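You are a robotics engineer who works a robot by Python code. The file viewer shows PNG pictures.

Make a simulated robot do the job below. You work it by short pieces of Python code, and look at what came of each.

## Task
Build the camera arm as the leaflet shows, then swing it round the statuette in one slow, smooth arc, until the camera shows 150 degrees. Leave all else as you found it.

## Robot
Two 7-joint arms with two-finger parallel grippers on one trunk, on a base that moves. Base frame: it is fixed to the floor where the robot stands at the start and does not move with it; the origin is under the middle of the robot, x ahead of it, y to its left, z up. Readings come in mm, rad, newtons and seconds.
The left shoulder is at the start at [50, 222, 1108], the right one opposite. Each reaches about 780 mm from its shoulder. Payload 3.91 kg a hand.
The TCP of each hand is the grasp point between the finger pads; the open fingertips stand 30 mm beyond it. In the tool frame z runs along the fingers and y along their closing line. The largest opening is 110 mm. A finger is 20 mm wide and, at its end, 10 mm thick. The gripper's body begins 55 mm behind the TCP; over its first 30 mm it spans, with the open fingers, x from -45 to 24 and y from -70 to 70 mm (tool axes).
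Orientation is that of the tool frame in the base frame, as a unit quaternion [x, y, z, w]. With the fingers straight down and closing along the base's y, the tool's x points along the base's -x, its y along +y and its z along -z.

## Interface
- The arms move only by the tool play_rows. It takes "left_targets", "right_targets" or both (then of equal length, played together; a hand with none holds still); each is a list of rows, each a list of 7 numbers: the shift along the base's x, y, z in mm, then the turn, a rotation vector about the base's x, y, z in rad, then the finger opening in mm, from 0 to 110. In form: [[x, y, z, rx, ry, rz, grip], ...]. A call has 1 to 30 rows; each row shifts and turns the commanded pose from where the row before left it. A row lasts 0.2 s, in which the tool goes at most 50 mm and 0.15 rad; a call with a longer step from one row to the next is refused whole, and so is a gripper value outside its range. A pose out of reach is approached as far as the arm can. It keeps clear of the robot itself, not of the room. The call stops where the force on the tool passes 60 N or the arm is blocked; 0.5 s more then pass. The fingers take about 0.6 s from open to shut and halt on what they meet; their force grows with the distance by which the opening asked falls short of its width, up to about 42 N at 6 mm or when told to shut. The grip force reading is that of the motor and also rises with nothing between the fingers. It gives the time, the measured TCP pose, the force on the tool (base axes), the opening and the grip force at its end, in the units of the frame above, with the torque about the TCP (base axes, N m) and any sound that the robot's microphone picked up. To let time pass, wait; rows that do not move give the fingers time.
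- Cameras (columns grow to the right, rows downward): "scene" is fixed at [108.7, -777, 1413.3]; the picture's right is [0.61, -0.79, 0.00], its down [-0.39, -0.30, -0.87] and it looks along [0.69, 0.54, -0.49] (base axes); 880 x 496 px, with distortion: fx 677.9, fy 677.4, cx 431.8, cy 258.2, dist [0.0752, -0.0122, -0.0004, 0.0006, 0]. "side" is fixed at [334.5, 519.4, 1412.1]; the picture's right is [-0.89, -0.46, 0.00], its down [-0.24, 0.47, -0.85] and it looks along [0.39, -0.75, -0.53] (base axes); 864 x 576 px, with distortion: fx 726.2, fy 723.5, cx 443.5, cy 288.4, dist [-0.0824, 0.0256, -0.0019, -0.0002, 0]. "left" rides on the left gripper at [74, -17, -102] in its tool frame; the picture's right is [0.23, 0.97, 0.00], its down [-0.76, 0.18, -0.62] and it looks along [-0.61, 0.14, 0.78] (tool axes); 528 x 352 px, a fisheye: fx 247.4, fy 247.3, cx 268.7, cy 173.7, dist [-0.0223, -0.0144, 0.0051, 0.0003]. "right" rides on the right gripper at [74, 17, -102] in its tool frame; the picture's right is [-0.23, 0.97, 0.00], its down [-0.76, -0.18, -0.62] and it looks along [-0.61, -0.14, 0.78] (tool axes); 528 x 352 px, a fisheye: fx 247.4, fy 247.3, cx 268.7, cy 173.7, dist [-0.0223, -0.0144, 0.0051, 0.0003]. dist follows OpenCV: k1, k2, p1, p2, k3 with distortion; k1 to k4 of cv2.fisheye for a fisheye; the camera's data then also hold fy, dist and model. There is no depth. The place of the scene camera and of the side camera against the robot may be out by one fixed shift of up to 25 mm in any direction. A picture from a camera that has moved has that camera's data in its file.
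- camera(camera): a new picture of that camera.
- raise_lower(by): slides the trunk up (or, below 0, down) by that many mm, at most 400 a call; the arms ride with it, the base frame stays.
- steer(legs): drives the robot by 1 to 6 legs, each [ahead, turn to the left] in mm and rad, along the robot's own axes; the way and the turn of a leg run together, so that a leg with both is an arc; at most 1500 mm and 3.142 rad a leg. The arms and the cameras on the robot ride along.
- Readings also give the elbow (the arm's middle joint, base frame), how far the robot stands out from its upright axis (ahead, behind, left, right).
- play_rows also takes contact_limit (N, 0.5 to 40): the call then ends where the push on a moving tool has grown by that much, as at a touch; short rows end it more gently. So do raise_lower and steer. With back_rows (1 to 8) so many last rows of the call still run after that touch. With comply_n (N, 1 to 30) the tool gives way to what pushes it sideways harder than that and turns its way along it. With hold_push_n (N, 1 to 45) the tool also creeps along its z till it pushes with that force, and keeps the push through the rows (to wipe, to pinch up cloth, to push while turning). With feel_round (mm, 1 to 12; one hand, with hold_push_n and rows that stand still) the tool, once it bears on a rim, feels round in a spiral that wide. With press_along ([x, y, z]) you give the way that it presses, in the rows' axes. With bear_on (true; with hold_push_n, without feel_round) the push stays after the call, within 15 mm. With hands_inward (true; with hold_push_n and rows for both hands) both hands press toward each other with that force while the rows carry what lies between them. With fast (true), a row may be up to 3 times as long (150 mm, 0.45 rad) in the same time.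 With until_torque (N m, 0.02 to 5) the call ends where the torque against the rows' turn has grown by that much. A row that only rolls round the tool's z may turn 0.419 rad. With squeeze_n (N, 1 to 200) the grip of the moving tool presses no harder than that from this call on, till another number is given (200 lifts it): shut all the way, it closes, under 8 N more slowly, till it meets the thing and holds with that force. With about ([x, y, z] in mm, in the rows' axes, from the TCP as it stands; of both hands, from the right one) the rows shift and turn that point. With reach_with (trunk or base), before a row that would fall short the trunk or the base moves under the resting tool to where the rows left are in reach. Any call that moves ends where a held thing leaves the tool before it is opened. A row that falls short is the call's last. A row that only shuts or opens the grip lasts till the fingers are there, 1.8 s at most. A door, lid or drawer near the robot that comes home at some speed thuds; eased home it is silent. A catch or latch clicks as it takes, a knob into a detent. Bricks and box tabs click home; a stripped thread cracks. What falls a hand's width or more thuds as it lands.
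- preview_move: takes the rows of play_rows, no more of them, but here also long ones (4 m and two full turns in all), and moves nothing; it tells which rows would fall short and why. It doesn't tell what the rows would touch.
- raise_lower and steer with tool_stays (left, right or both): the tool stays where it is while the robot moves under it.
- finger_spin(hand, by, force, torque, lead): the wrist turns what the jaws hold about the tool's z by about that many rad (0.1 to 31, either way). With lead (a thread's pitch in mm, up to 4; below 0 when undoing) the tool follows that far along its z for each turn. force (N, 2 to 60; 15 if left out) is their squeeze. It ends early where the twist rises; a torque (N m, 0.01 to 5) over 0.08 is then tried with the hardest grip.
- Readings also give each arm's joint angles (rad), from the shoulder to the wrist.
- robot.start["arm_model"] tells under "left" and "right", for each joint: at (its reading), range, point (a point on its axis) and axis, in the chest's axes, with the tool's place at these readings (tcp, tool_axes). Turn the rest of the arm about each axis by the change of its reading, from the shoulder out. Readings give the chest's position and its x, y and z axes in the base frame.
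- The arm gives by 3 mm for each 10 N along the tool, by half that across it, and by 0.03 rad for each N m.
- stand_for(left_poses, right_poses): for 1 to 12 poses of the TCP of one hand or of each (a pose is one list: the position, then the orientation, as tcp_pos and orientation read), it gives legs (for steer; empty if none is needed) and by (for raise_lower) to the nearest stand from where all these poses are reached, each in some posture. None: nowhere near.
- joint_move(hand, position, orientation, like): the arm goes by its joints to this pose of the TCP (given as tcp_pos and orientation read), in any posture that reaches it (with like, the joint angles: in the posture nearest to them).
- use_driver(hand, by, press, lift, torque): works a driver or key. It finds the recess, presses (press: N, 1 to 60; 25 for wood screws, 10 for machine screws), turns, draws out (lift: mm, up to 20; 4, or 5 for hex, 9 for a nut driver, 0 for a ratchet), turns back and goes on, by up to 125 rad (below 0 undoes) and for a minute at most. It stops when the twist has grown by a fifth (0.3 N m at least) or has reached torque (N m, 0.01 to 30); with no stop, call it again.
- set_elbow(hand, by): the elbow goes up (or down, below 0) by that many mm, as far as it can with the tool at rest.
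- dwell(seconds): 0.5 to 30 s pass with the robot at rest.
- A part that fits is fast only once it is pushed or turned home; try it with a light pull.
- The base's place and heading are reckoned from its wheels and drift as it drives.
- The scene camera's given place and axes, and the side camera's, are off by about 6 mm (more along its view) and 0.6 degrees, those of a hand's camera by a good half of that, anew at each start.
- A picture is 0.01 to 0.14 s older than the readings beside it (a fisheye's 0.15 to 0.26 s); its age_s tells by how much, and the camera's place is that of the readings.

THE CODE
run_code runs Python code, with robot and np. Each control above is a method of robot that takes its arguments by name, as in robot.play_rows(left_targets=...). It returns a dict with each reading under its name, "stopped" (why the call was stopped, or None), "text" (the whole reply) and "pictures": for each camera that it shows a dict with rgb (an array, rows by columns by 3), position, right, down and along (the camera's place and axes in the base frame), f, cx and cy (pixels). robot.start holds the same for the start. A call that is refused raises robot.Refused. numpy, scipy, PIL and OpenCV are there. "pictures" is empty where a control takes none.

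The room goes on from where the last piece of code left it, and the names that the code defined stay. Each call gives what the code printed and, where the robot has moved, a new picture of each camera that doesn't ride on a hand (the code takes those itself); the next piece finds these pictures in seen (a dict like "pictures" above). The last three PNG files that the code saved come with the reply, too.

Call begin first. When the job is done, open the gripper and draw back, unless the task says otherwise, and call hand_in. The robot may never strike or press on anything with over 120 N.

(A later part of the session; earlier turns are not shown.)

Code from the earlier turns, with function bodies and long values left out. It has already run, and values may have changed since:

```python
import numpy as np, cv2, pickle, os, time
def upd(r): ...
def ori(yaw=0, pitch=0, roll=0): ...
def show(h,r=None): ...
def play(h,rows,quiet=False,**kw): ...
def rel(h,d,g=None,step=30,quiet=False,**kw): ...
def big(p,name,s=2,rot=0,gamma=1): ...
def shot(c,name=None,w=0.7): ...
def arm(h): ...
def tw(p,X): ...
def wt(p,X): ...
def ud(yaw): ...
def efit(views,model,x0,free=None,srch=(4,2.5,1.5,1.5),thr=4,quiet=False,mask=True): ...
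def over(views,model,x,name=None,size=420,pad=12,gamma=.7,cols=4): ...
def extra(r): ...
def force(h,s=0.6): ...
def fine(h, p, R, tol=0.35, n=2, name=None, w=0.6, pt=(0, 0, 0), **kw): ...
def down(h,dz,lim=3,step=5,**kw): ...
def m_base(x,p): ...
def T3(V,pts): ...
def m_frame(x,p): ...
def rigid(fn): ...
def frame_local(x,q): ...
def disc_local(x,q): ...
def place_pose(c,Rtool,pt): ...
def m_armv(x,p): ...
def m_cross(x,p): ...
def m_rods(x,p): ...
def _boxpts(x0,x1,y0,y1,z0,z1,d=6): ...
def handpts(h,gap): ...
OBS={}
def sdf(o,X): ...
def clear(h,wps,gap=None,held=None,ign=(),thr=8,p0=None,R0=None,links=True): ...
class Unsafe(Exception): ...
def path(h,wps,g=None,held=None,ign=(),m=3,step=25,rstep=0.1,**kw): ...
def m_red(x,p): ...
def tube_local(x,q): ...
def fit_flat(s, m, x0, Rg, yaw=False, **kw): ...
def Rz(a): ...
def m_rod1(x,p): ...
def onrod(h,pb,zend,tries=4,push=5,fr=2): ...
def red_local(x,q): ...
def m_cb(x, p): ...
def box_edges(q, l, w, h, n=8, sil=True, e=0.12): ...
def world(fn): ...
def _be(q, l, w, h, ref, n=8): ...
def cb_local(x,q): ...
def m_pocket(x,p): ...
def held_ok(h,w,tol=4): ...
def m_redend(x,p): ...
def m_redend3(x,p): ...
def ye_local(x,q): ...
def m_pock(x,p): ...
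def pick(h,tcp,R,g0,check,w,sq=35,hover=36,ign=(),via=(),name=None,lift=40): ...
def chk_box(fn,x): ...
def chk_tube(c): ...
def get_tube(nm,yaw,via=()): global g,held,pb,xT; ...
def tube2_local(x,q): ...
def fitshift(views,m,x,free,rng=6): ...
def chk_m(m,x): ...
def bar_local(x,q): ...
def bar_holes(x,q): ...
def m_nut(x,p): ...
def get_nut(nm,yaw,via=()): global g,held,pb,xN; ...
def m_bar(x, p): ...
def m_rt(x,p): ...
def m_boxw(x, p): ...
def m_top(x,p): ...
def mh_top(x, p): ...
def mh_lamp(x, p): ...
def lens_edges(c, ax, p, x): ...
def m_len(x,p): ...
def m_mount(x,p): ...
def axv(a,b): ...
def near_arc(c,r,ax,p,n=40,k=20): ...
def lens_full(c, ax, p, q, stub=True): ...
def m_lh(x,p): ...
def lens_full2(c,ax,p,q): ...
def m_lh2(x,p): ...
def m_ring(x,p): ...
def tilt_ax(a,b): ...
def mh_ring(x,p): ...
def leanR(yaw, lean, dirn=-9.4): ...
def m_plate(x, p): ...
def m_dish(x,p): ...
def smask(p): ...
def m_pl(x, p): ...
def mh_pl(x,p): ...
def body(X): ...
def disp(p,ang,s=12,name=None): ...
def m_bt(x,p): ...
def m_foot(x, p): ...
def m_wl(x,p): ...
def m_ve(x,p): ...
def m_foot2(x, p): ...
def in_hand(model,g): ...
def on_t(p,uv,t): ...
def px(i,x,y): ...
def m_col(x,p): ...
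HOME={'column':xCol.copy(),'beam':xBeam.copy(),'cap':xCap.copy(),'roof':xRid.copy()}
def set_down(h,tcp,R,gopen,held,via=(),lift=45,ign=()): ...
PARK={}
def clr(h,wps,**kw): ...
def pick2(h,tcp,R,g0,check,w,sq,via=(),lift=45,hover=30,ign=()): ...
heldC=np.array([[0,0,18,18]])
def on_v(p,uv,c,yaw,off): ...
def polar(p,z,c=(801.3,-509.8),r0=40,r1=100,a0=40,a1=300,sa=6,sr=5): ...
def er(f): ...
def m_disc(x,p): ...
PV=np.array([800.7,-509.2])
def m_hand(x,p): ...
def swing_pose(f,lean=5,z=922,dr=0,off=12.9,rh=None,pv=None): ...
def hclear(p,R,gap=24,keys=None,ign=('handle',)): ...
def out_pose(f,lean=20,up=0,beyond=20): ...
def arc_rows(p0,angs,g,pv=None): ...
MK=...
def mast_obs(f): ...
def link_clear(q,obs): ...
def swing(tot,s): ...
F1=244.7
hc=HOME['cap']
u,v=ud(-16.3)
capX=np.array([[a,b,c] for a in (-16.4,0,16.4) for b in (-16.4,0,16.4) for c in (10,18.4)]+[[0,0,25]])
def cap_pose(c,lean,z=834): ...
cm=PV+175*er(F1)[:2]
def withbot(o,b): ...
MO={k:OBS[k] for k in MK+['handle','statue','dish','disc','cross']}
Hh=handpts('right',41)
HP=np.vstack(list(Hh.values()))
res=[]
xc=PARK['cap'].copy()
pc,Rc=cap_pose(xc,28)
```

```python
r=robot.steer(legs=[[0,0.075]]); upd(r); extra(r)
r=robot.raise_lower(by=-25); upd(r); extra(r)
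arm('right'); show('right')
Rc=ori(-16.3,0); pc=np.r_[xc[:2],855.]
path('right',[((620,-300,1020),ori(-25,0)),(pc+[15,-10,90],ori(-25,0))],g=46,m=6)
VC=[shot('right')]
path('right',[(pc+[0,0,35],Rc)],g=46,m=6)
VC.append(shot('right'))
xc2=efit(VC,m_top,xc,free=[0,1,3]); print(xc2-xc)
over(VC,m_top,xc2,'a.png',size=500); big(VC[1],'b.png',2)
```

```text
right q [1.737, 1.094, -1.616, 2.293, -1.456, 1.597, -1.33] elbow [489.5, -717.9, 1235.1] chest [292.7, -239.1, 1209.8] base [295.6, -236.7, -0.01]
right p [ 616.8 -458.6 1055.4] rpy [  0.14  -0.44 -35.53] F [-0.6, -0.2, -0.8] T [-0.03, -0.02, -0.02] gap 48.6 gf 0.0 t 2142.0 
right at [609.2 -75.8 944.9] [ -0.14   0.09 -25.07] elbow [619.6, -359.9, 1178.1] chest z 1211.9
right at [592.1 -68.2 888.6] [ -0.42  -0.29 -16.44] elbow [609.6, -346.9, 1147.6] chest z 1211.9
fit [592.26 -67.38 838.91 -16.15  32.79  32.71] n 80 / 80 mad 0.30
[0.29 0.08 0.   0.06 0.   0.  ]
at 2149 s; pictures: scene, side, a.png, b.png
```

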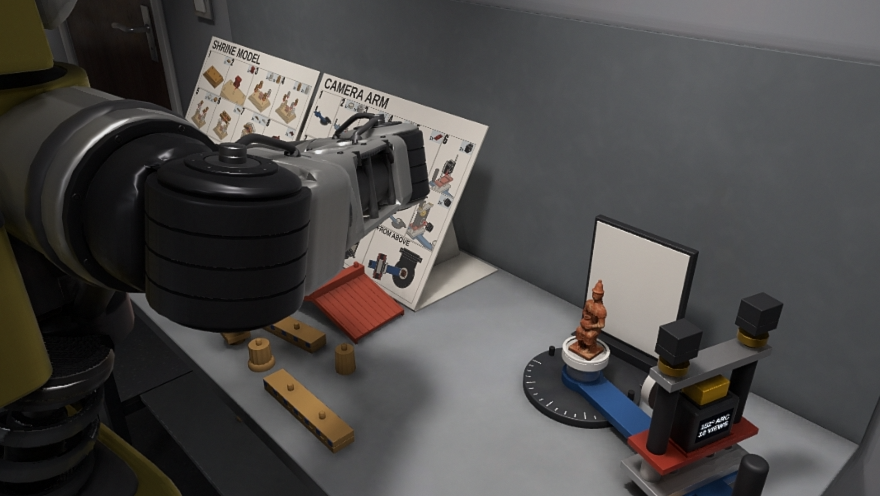

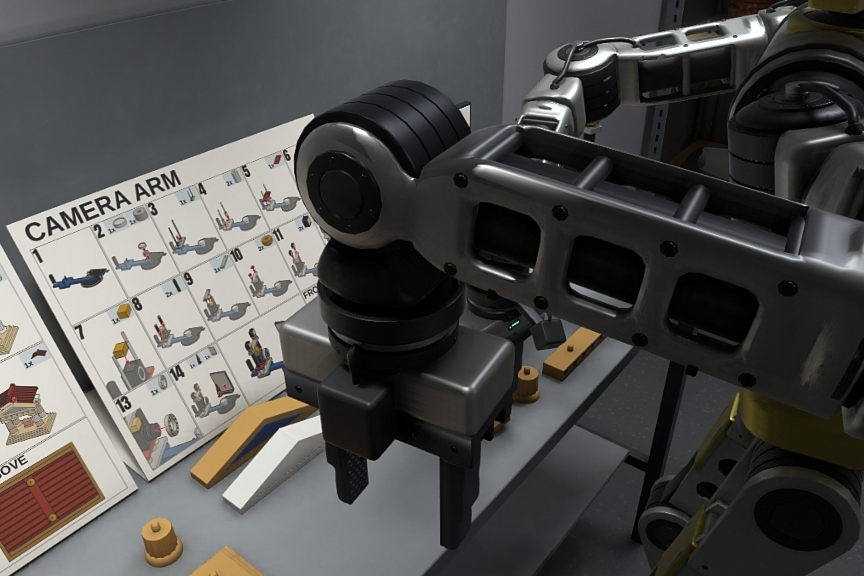

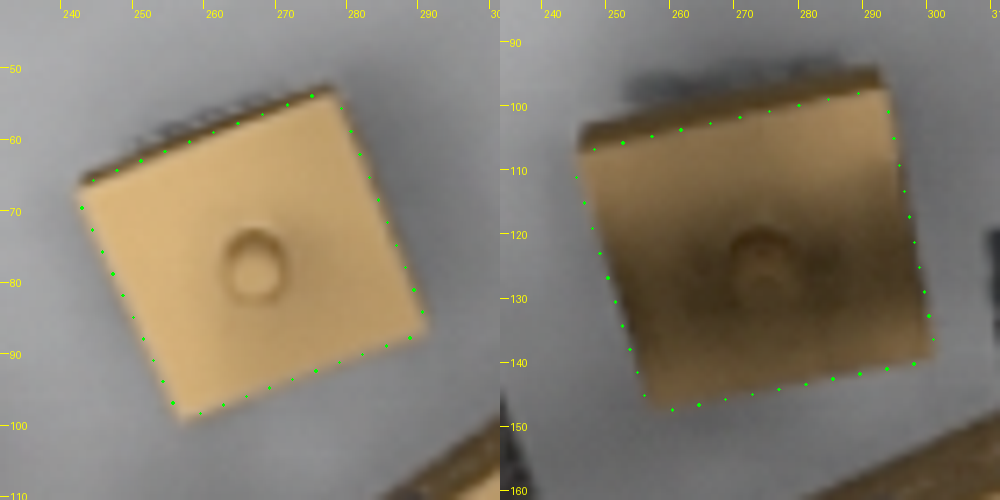

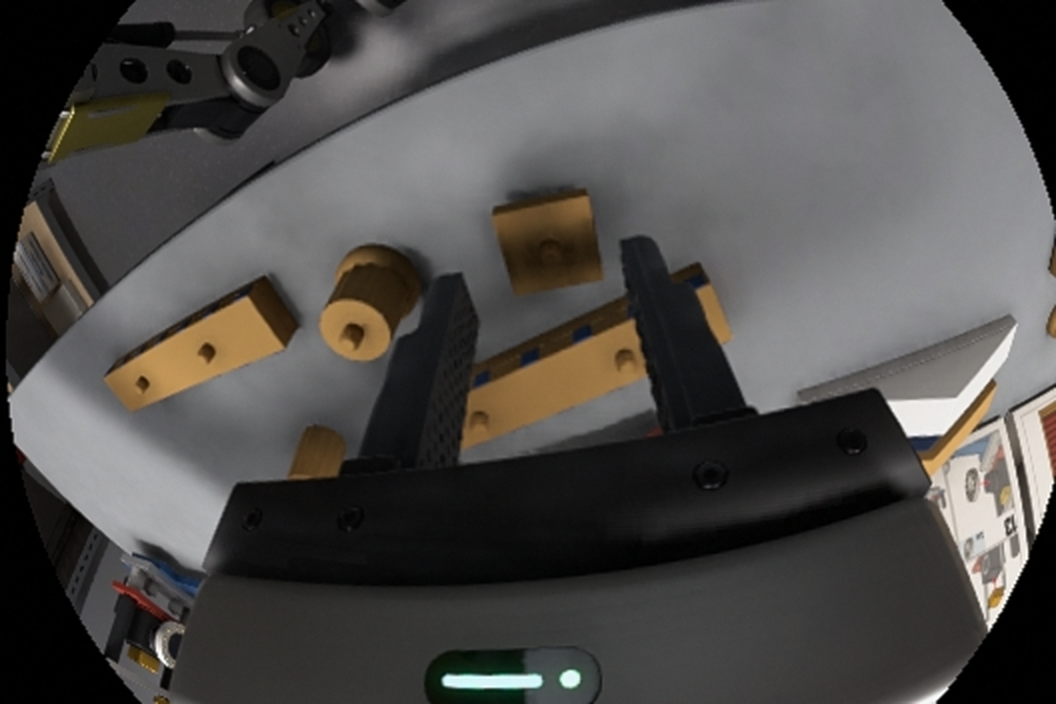

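```python
pc=np.r_[xc2[:2],855.]
pick2('right',pc,Rc,46,chk_m(m_top,xc2),33,18,ign=('cap',))
del OBS['cap']
pi=np.array([638.,-520,855])
set_down('right',pi,Rc,46,heldC,via=[(pc+[5,-20,75],Rc),((630,-300,930),Rc)])
xi=xc2.copy(); xi[:2]=pi[:2]
s=shot('right'); xi=efit([s],m_top,xi,free=[0,1,3]); over([s],m_top,xi,'a.png',size=500); big(s,'b.png',2)
OBS['cap']=('box',xi[0],xi[1],xi[3],34,34,845)
```

```text
right at [592.  -68.3 890.7] [ -0.03   0.23 -16.44] elbow [607.9, -347.6, 1152.2] chest z 1211.9
fine err [ 0.14  0.53 -0.65] [ 0.03 -0.14  0.15]
fit [591.79 -67.57 838.91 -16.15  32.79  32.71] n 40 / 40 mad 0.16
  close: {('finger', 'table'): (4.5, [592.0, -67.0, 855.0])}
fit [591.55 -66.86 838.91 -16.15  32.79  32.71] n 40 / 40 mad 0.22
right p [591.3 -65.9 853.8] rpy [  0.36  -0.06 -16.33] F [0.1, 0.0, 0.8] T [0.0, -0.02, 0.0] gap 32.1 gf 15.6 t 2156.0 
right at [ 638.7 -519.6  864.5] [ -0.15   0.21 -16.33] elbow [486.3, -721.6, 1190.6] chest z 1215.6
fine err [-1.81  0.32  1.29] [-0.   -0.22  0.04]
   >> stopped in row 9 (right hand): the force on the tool changed by as much as was asked; the commanded pose now lies on the row's line, as far along as the tool got
set down at [ 637.43 -520.03  854.24] wanted [ 638. -520.  855.] True
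fit [ 637.66 -519.75  838.91  -16.1    32.79   32.71] n 40 / 40 mad 0.20
at 2174 s; pictures: scene, side, a.png, b.png
```

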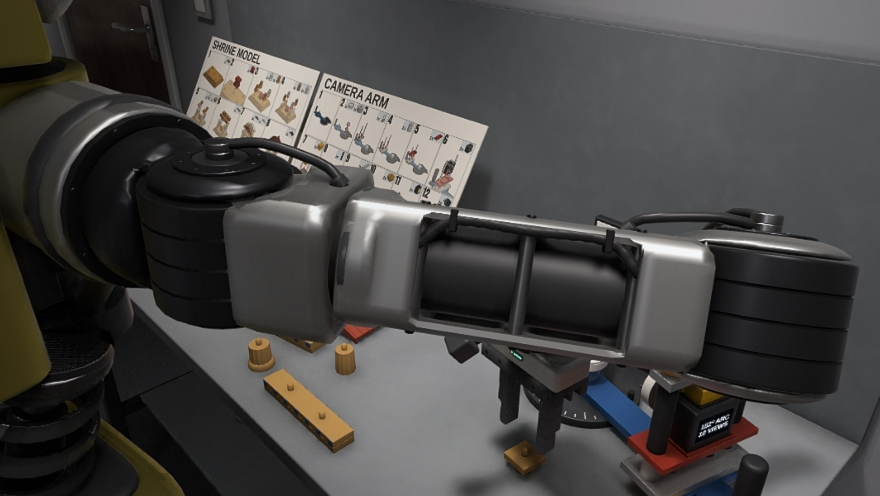

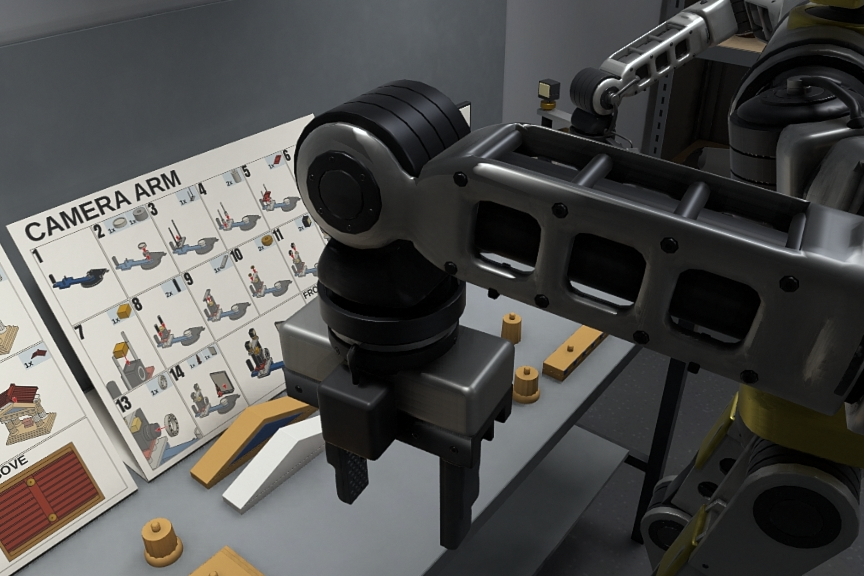

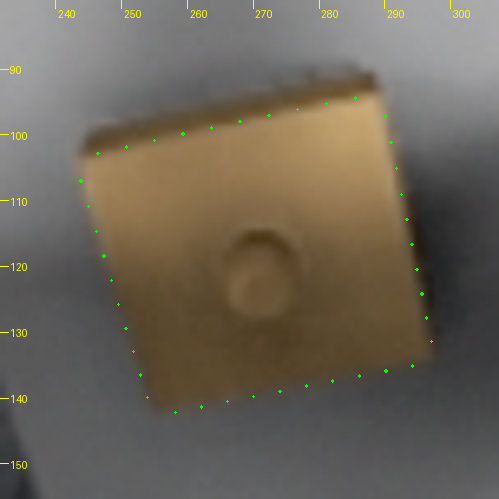

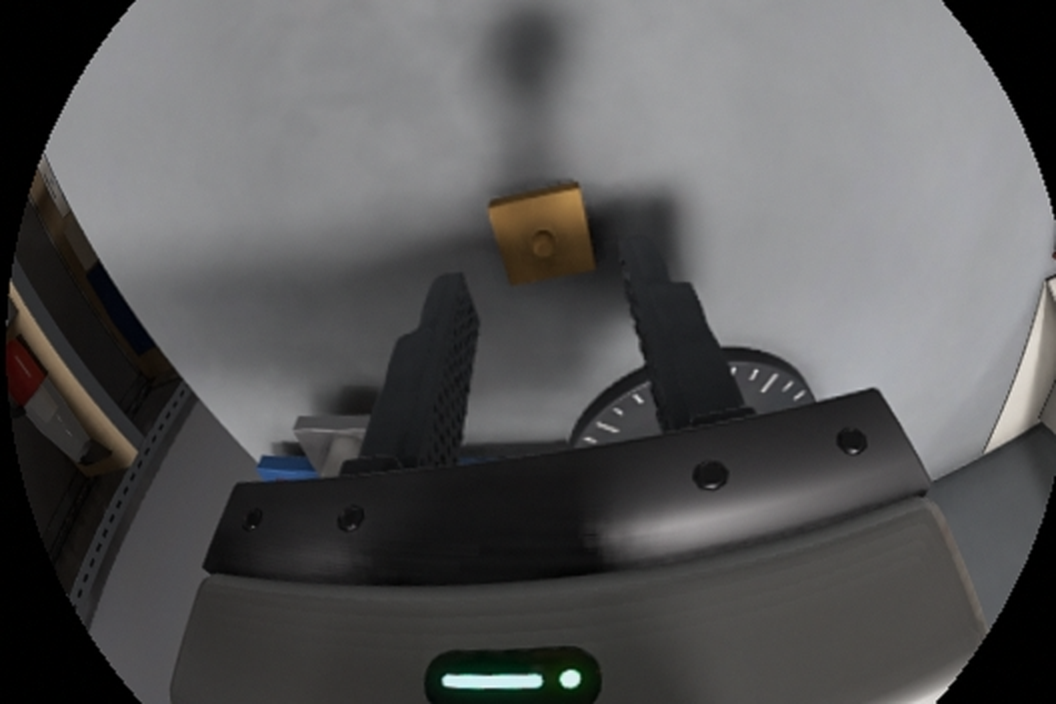

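```python
ct=HOME['cap'][:2]+[-27,15]
pt,Rt=cap_pose(ct,28); zt=Rt.apply([0,0,1])
pi2,_=cap_pose(xi,28)
path('right',[(pi2-zt*45+[0,0,10],Rt),(pt-zt*60,Rt)],g=70,m=6)
VF=[shot('right')]
path('right',[(pt-zt*45+[0,22,0],Rt)],g=70,m=6)
VF.append(shot('right'))
o=OBS['frame']; xf=np.array([o[1],o[2],856,o[3],132,58.])
def m_fe(x,p):
    u_,v_=ud(x[3]); c=np.r_[x[0],x[1],x[2]]
    A=c+u_*66-v_*29; B=c+u_*66+v_*29
    out=[np.r_[A+(B-A)*t,v_] for t in np.linspace(0.05,0.95,14)]
    out+=[np.r_[A-u_*t,u_] for t in np.linspace(2,16,5)]+[np.r_[B-u_*t,u_] for t in np.linspace(2,16,5)]
    return np.array(out)
over(VF,m_fe,xf,'a.png',size=600); big(VF[0],'b.png',2); arm('right')
```

```text
right at [ 622.4 -592.   911.6] [  0.47 -28.24 -16.48] elbow [358.1, -761.3, 1205.1] chest z 1215.6
right at [ 629.4 -575.2  893.3] [ -0.33 -28.23 -16.16] elbow [391.7, -753.7, 1194.4] chest z 1215.6
right q [1.365, 1.44, -2.042, 2.323, -2.646, 1.047, -1.59] elbow [391.7, -753.7, 1194.4] chest [293.0, -239.2, 1215.6] base [295.6, -236.7, -0.01]
at 2180 s; pictures: scene, side, a.png, b.png
```

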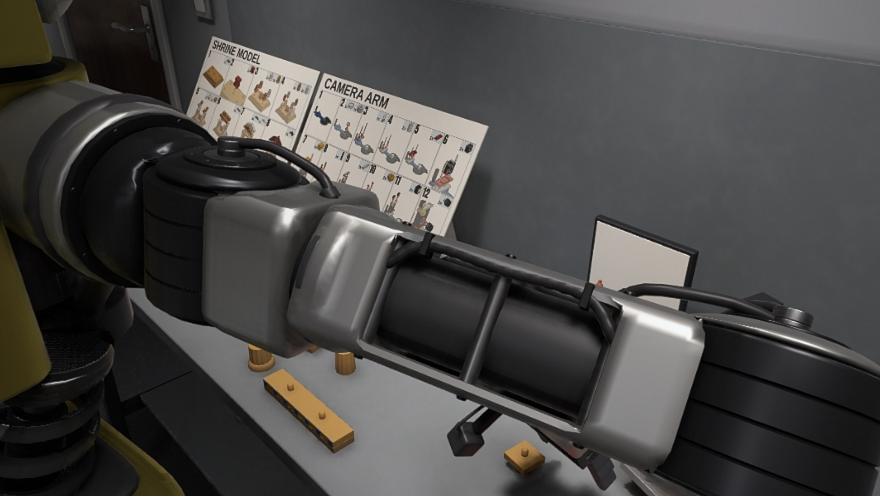

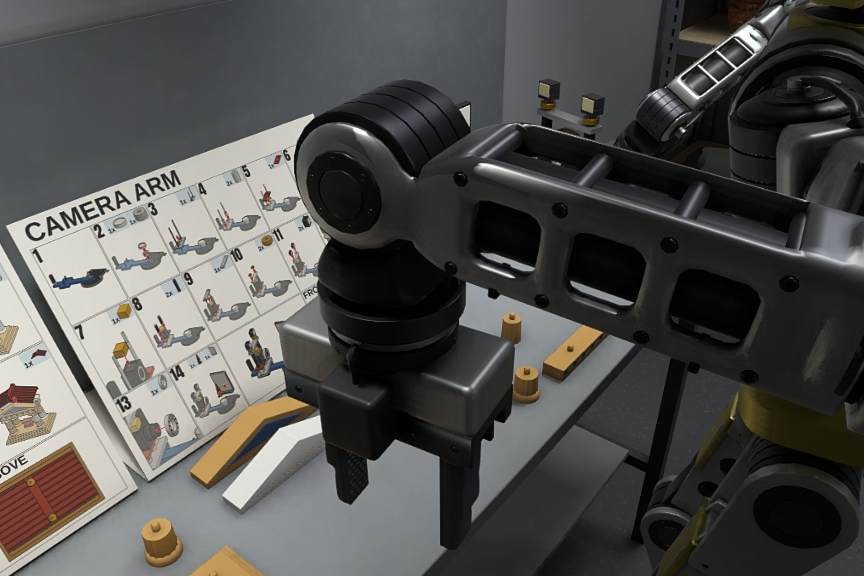

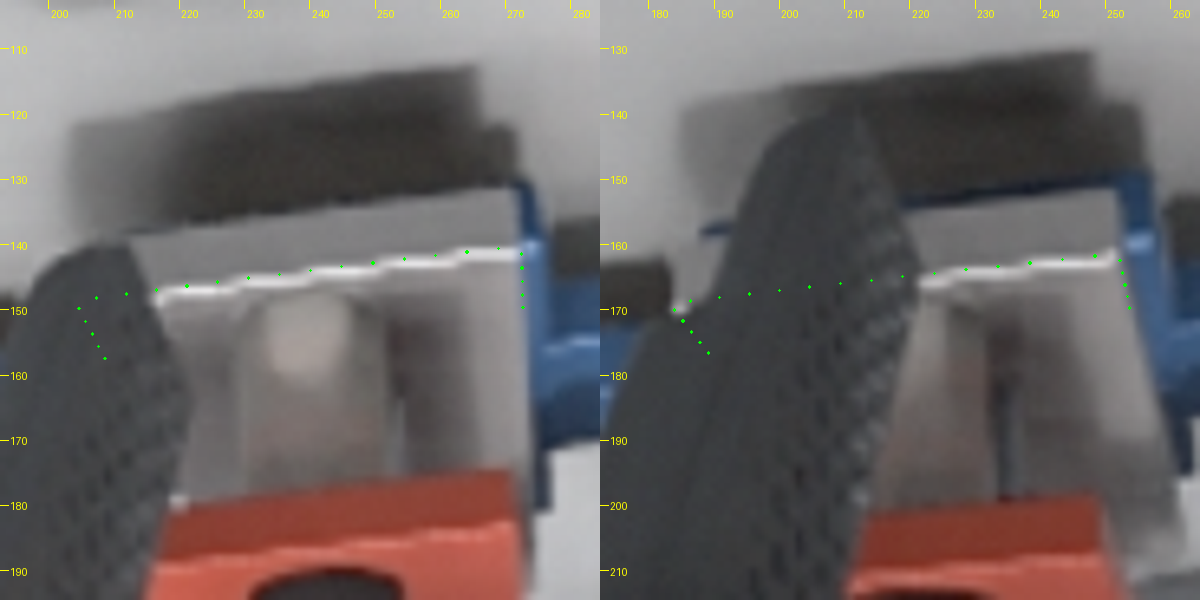

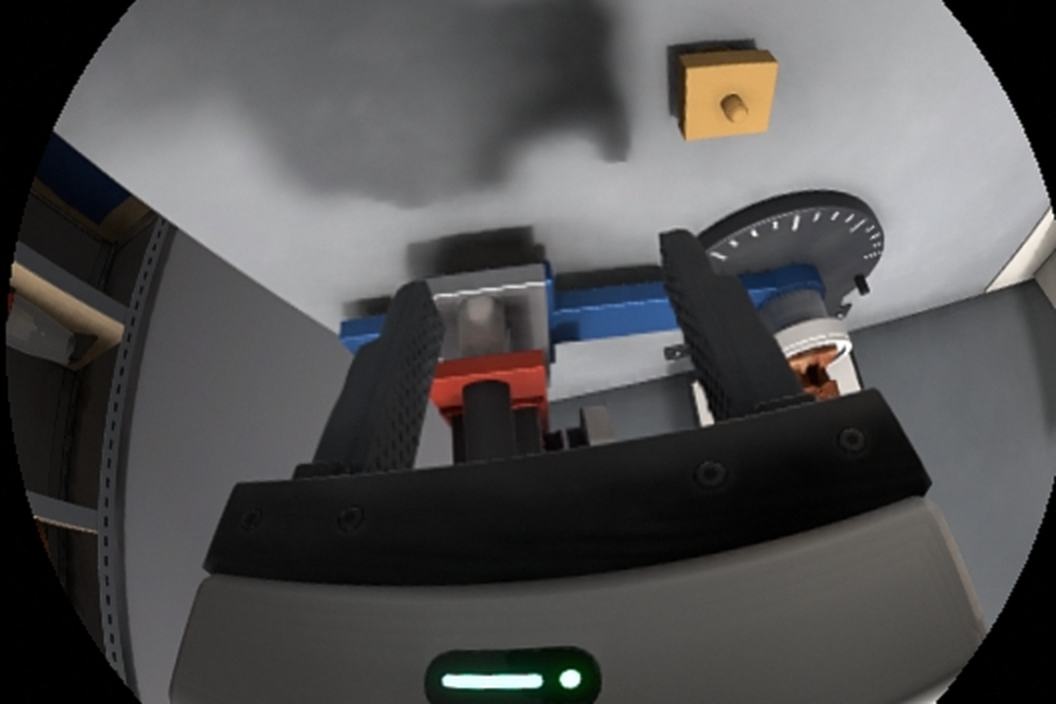

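```python
pi2,Ri=cap_pose(xi,28,z=834.6)
pick2('right',pi2,Ri,44,chk_m(m_top,xi),33,18,via=[(pi2-zt*45+[0,0,10],Ri)],lift=20,ign=('cap','table'))
del OBS['cap']
s=shot('right'); 
xk=xi.copy(); xk[:2]+= (s['T']-pi2)[:2]; xk[2]+=(s['T']-pi2)[2]
xk=efit([s],m_top,xk,free=[0,1,3]); over([s],m_top,xk,'a.png',size=500)
capT=wt(s,np.r_[xk[:2],xk[2]-4.3]); print('cap centre in tool',capT, 'T',s['T'])
heldC2=np.array([np.r_[wt(s,np.r_[xk[:2],xk[2]-18.4]+a*u+b*v+[0,0,cc]),0] for a,b,cc in capX])
pt=np.r_[ct,834.6]-Ri.apply(capT); print(pt)
print(clr('right',[(pt+[-22,8,14],Ri),(pt+[-8,3,4],Ri),(pt+[0,0,3],Ri)],held=heldC2,ign=('table',)))
```

```text
right at [ 625.6 -515.   890.9] [  0.01 -27.93 -16.23] elbow [453.0, -735.2, 1184.4] chest z 1213.3
fine err [-0.48  1.04  0.84] [-0.04 -0.03 -0.13]
fit [ 636.71 -519.06  838.91  -16.1    32.79   32.71] n 40 / 40 mad 0.24
fit [ 635.13 -518.82  838.91  -16.1    32.79   32.71] n 39 / 40 mad 0.27
right p [ 625.7 -516.   854.7] rpy [  0.01 -27.93 -16.23] F [0.2, -0.3, -0.7] T [-0.03, -0.04, 0.0] gap 32.2 gf 15.9 t 2187.5 
fit [ 637.49 -523.71  858.06  -18.32   32.79   32.71] n 20 / 40 mad 0.43
cap centre in tool [-0.91 -3.82 24.44] T [ 626.81 -516.63  874.94]
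[ 649.57 -596.84  855.75]
4.0
at 2190 s; pictures: scene, side, a.png
```

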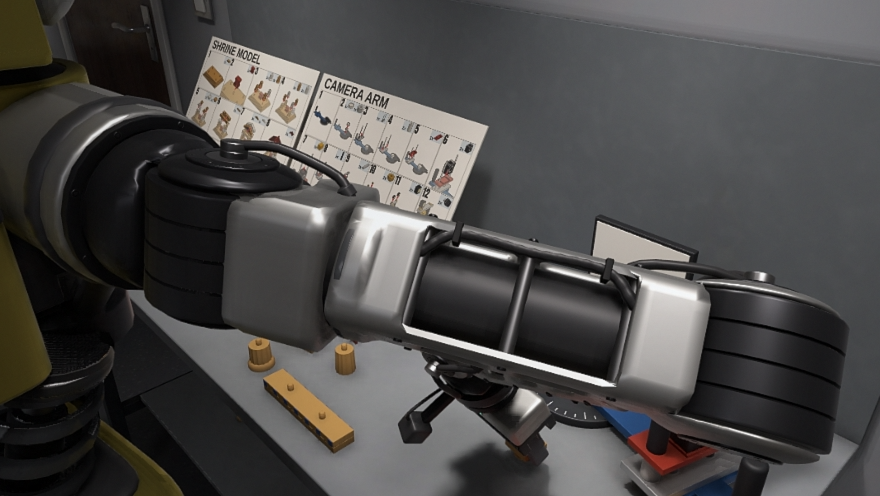

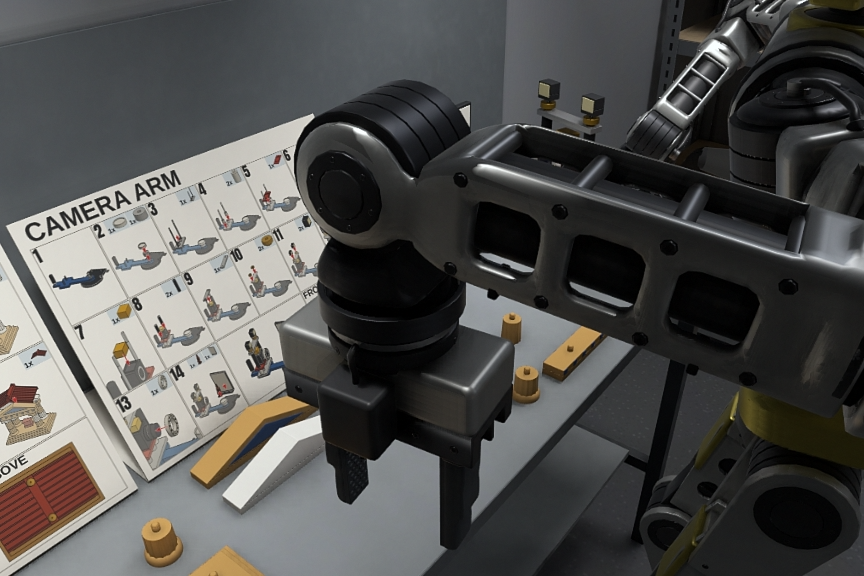

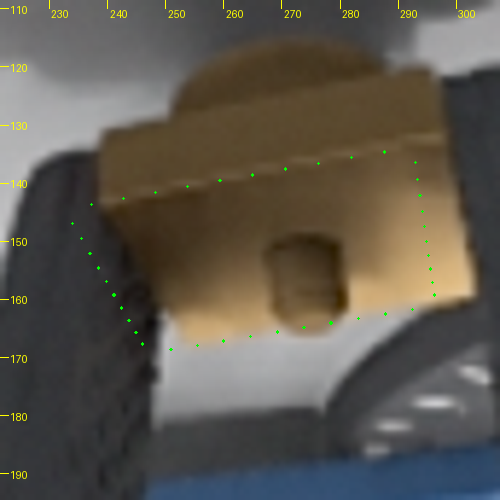

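```python
capT=np.array([-0.6,0,24.4])
cw=tw(s,capT)
heldC2=np.array([np.r_[wt(s,cw+[0,0,4.3-18.4]+a*u+b*v+[0,0,cc]),0] for a,b,cc in capX])
pt=np.r_[ct,834.6]-Ri.apply(capT); print(pt)
path('right',[(pt+[-30,12,16],Ri),(pt+[-14,6,7],Ri)],held=heldC2,ign=('table',),m=6)
fine('right',pt+[-14,6,5],Ri,n=2)
s=shot('right'); d=pt+[0,0,3.5]-s['T']
print(clr('right',[(pt+[0,0,3.5],Ri)],held=heldC2,ign=('table',)))
r=rel('right',d,step=3,contact_limit=2.5); assert not r['stopped']
r=down('right',8,lim=2,step=1.5,quiet=True)
s=shot('right'); print(s['T'],pt,bool(r['stopped'])); big(s,'a.png',2)
```

```text
[ 648.77 -600.59  855.86]
right at [ 633.9 -594.1  862.4] [  0.01 -27.93 -16.23] elbow [392.8, -750.3, 1190.0] chest z 1213.3
fine err [0.87 0.52 0.74] [-0.04 -0.07 -0.12]
3.5
right p [ 650.3 -600.7  859.9] rpy [ -0.06 -28.08 -16.34] F [-0.1, 0.1, 0.1] T [0.02, 0.02, -0.04] gap 32.2 gf 15.2 t 2196.0 
   >> stopped in row 6 (right hand): the force on the tool changed by as much as was asked; the commanded pose now lies on the row's line, as far along as the tool got
[ 650.72 -599.57  855.65] [ 648.77 -600.59  855.86] True
at 2198 s; pictures: scene, side, a.png
```

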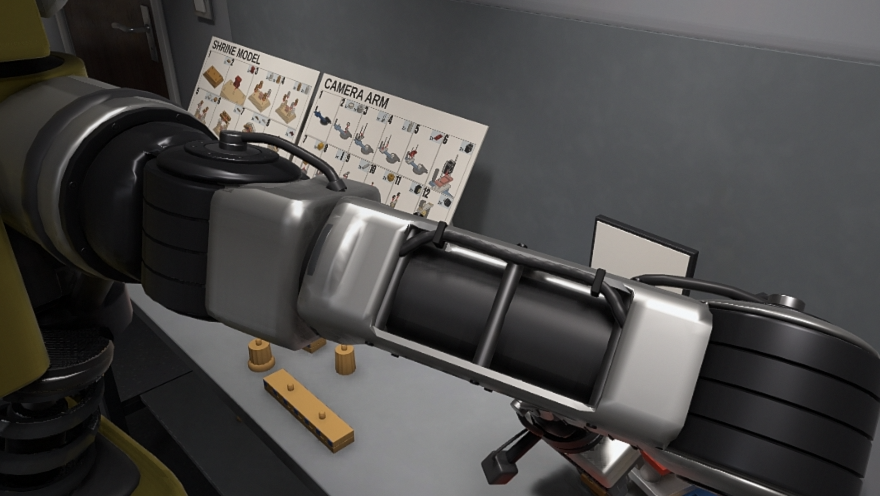

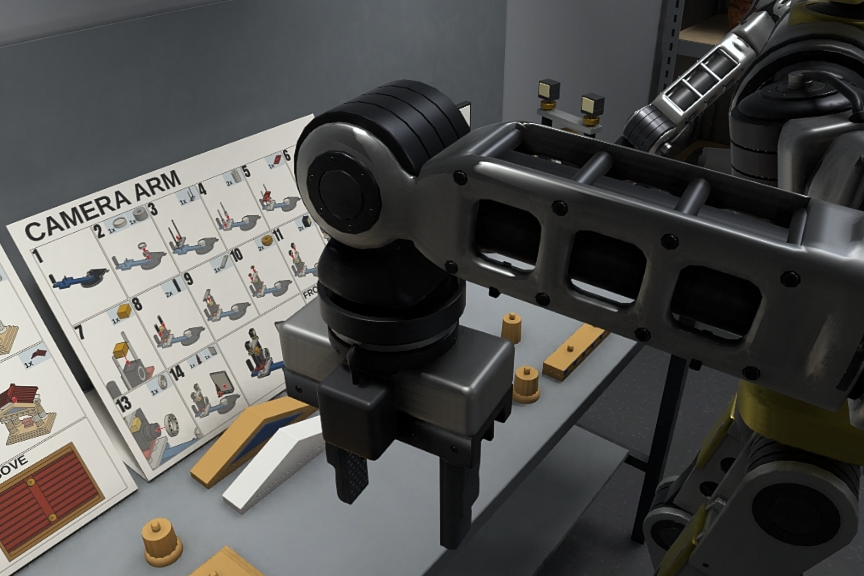

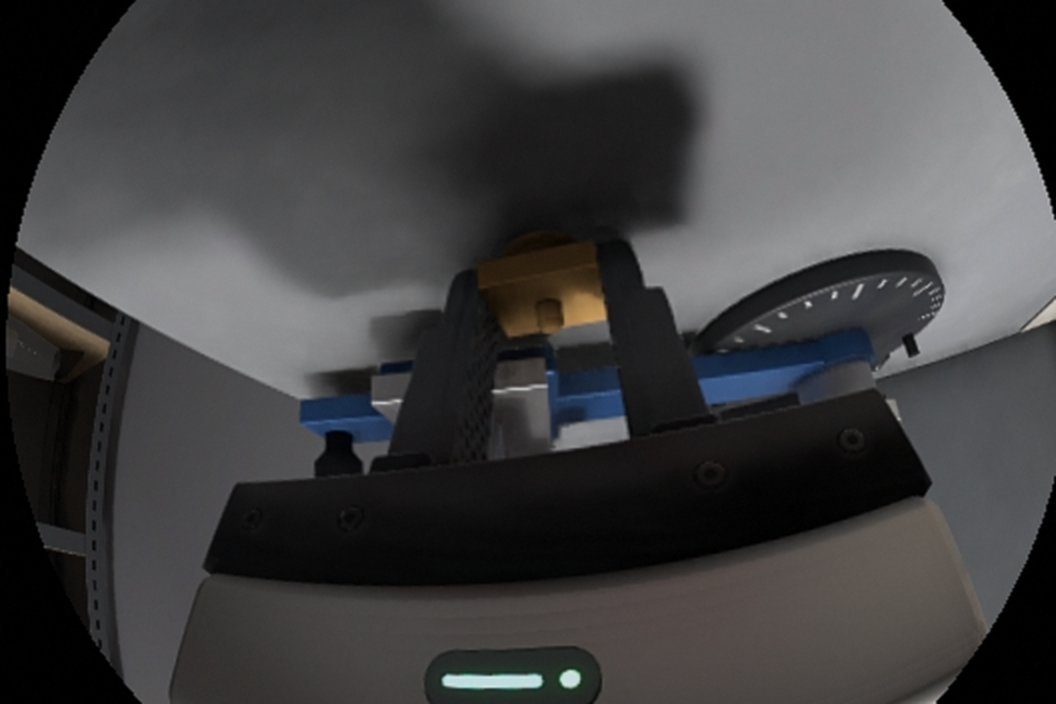

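```python
play('right',[[0,0,0,0,0,0,36]]*3+[[0,0,0,0,0,0,41]]*3,squeeze_n=200,quiet=True)
r=rel('right',-zt*45,step=5,contact_limit=3); assert not r['stopped']
s=shot('right'); xk=xi.copy(); xk[:2]=ct+[2,1]
xk=efit([s],m_top,xk,free=[0,1,3]); over([s],m_top,xk,'a.png',size=500); big(s,'b.png',2)
print('cap off home',np.linalg.norm(xk[:2]-HOME['cap'][:2]),xk[3]-HOME['cap'][3])
OBS['cap']=('box',xk[0],xk[1],xk[3],34,34,845); BACK={'cap':xk}
```

```text
right p [ 631.  -593.9  894.4] rpy [  0.01 -27.93 -16.23] F [0.1, 1.3, -0.1] T [0.01, 0.0, 0.04] gap 41.3 gf 0.0 t 2202.4 
fit [ 661.84 -602.9   838.91  -16.29   32.79   32.71] n 40 / 40 mad 0.21
cap off home 30.087803822354285 0.04011949292697636
at 2203 s; pictures: scene, side, a.png, b.png
```

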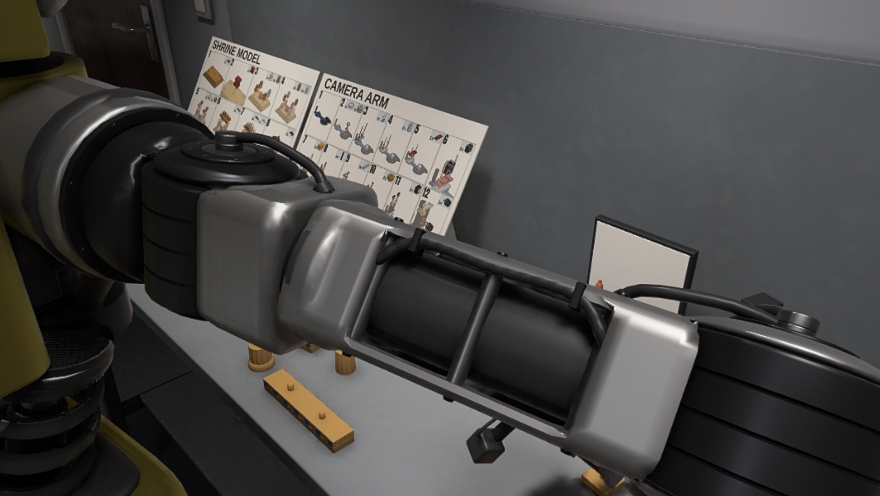

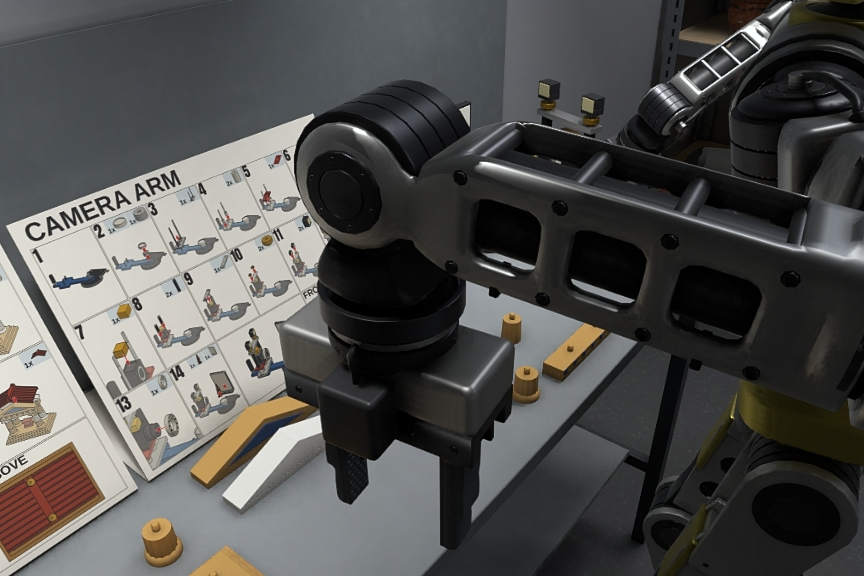

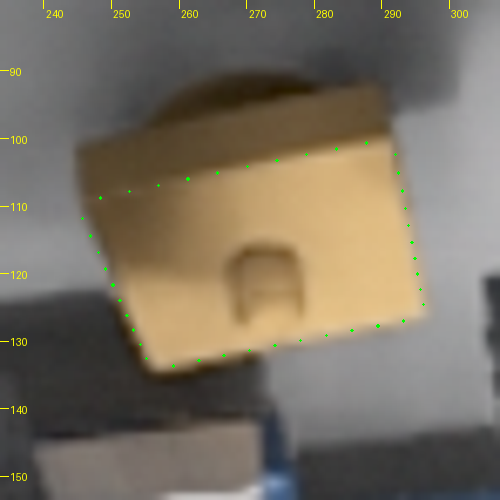

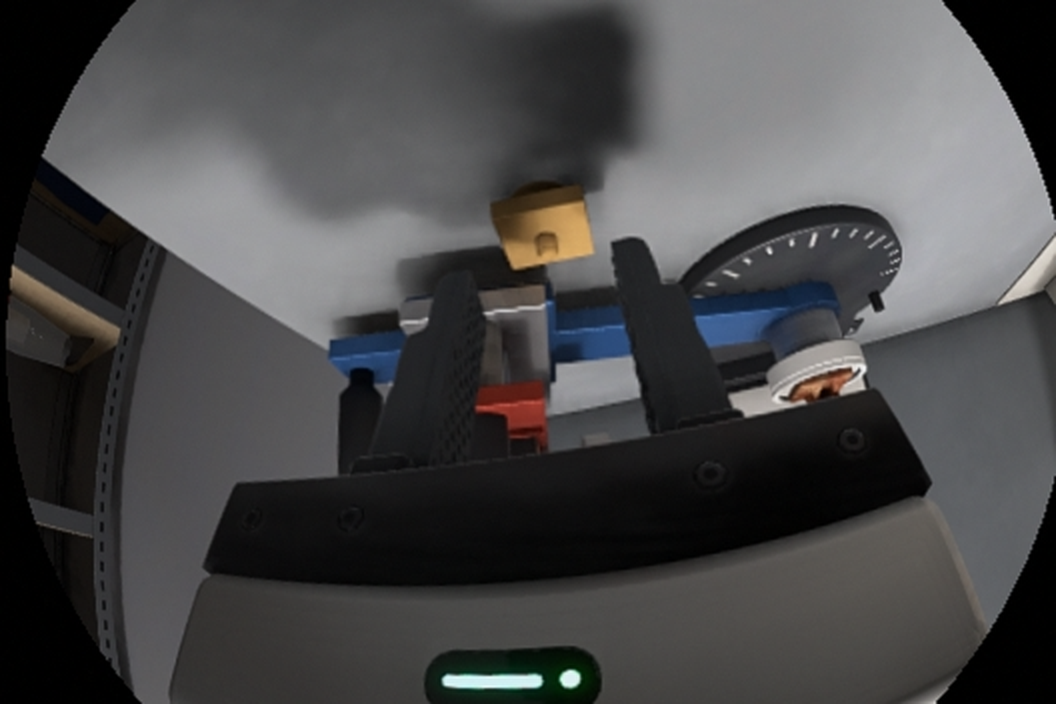

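```python
xr=PARK['roof'].copy(); Rr_=ori(xr[3],0); pr_=np.r_[xr[:2],894.7]
path('right',[((610,-560,930),ori(-16,20)),((640,-400,970),ori(-10,0)),(pr_+[-10,-25,75],ori(-15,0))],g=40,m=6)
VR=[shot('right')]
path('right',[(pr_+[0,0,35],Rr_)],g=40,m=6)
VR.append(shot('right'))
xr2=efit(VR,m_top,xr,free=[0,1,3]); print(xr2-xr)
over(VR,m_top,xr2,'a.png',size=600); big(VR[1],'b.png',2); arm('right')
```

```text
right at [ 735.9 -145.9  970.7] [ -0.47   0.05 -14.93] elbow [634.9, -415.1, 1190.4] chest z 1212.6
right at [ 746.4 -121.5  929.5] [ 0.13 -0.34 -3.55] elbow [623.6, -380.7, 1171.5] chest z 1212.6
fit [ 746.61 -122.05  876.68   -3.6   101.83   15.18] n 63 / 80 mad 0.35
[ 0.69 -0.22  0.   -0.15  0.    0.  ]
right q [1.431, -0.213, -1.712, 0.99, -1.632, 1.4, -1.871] elbow [624.1, -382.0, 1172.1] chest [292.8, -238.7, 1212.6] base [295.6, -236.7, -0.01]
at 2210 s; pictures: scene, side, a.png, b.png
```

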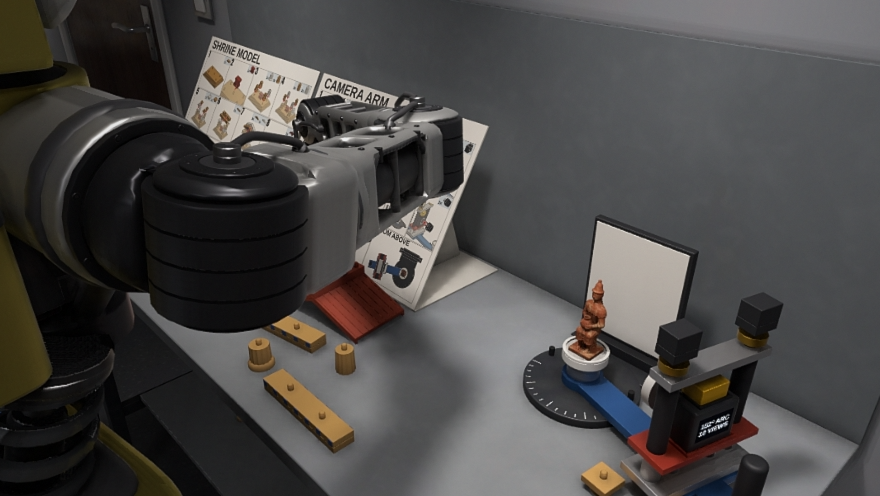

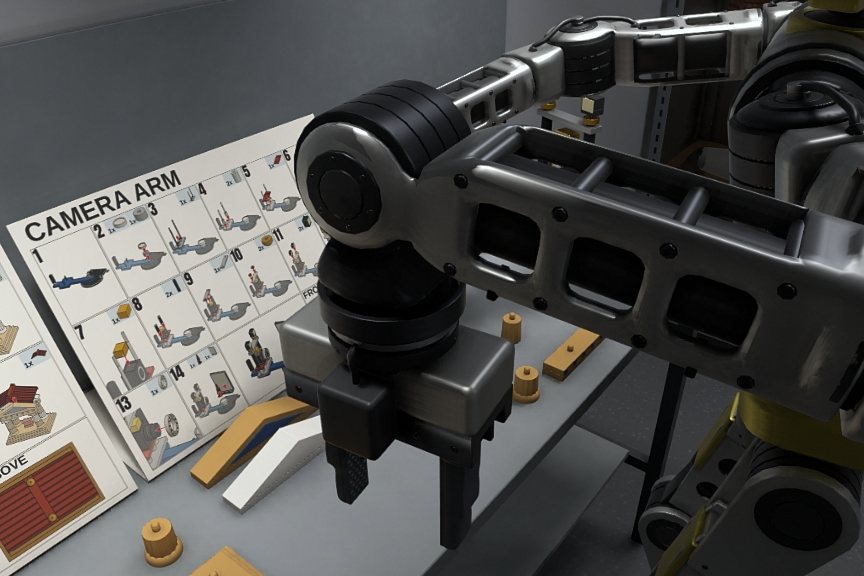

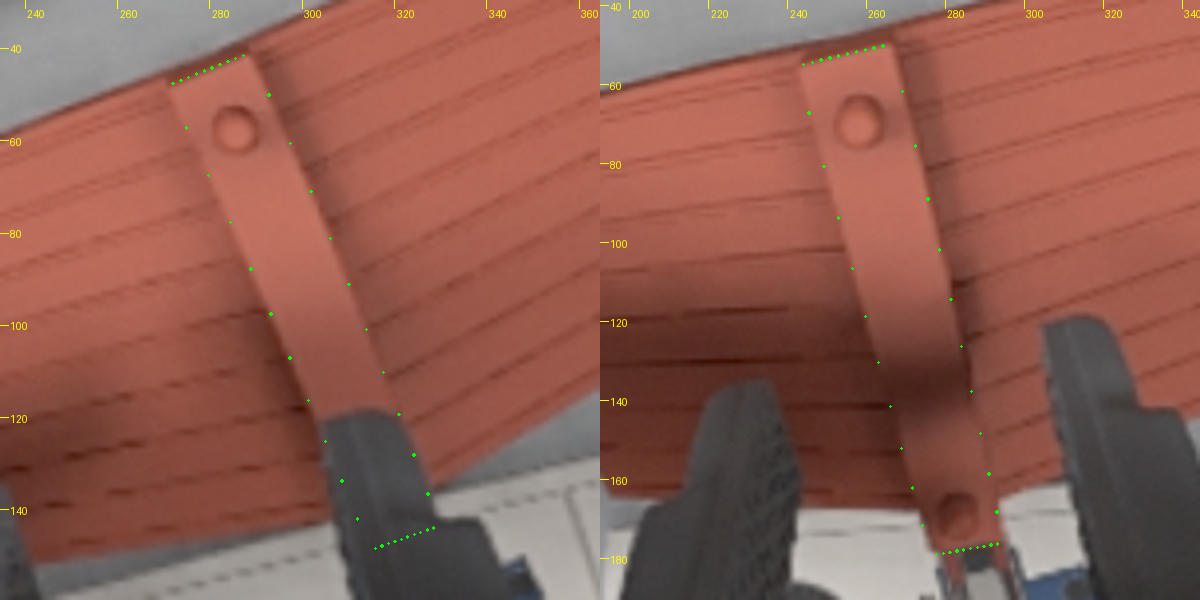

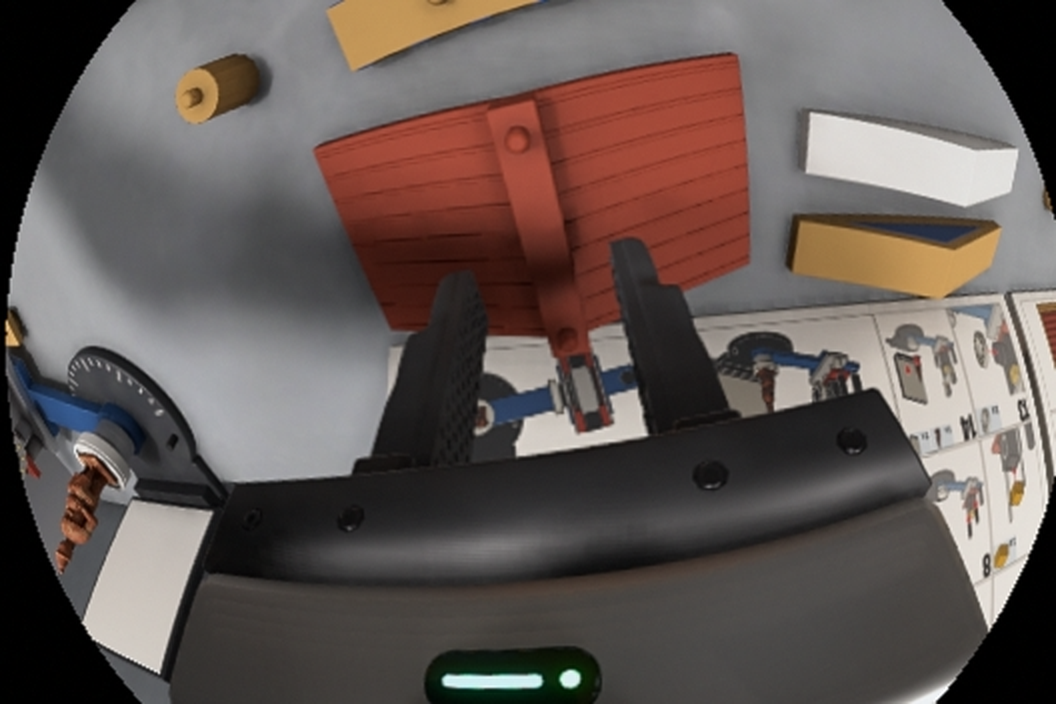

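```python
Rr_=ori(xr2[3],0); pr_=np.r_[xr2[:2],894.7]
pick2('right',pr_,Rr_,26,chk_m(m_top,xr2),16,38,lift=15,ign=('roof','ridge'))
del OBS['roof'],OBS['ridge']
print(force('right'))
s=shot('right'); xk=xr2.copy(); xk[:3]+=s['T']-pr_
over([s],m_top,xk,'a.png',size=600); big(s,'b.png',2)
```

```text
right at [ 746.  -123.3  927.2] [ 0.1   0.46 -3.44] elbow [626.0, -382.2, 1166.8] chest z 1212.6
fine err [ 0.63  0.37 -0.59] [0.24 0.01 0.41]
fit [ 746.3  -121.76  876.68   -3.6   101.83   15.18] n 39 / 40 mad 0.20
fit [ 746.19 -121.89  876.68   -3.6   101.83   15.18] n 38 / 40 mad 0.30
right p [ 745.2 -121.8  895.1] rpy [-0.23 -0.01 -4.13] F [0.1, -1.0, 0.5] T [-0.04, 0.09, 0.0] gap 15.3 gf 41.7 t 2216.5 
(array([-1.1, -0.1, -3. ]), array([-0.04, -0.01,  0.  ]))
at 2219 s; pictures: scene, side, a.png, b.png
```

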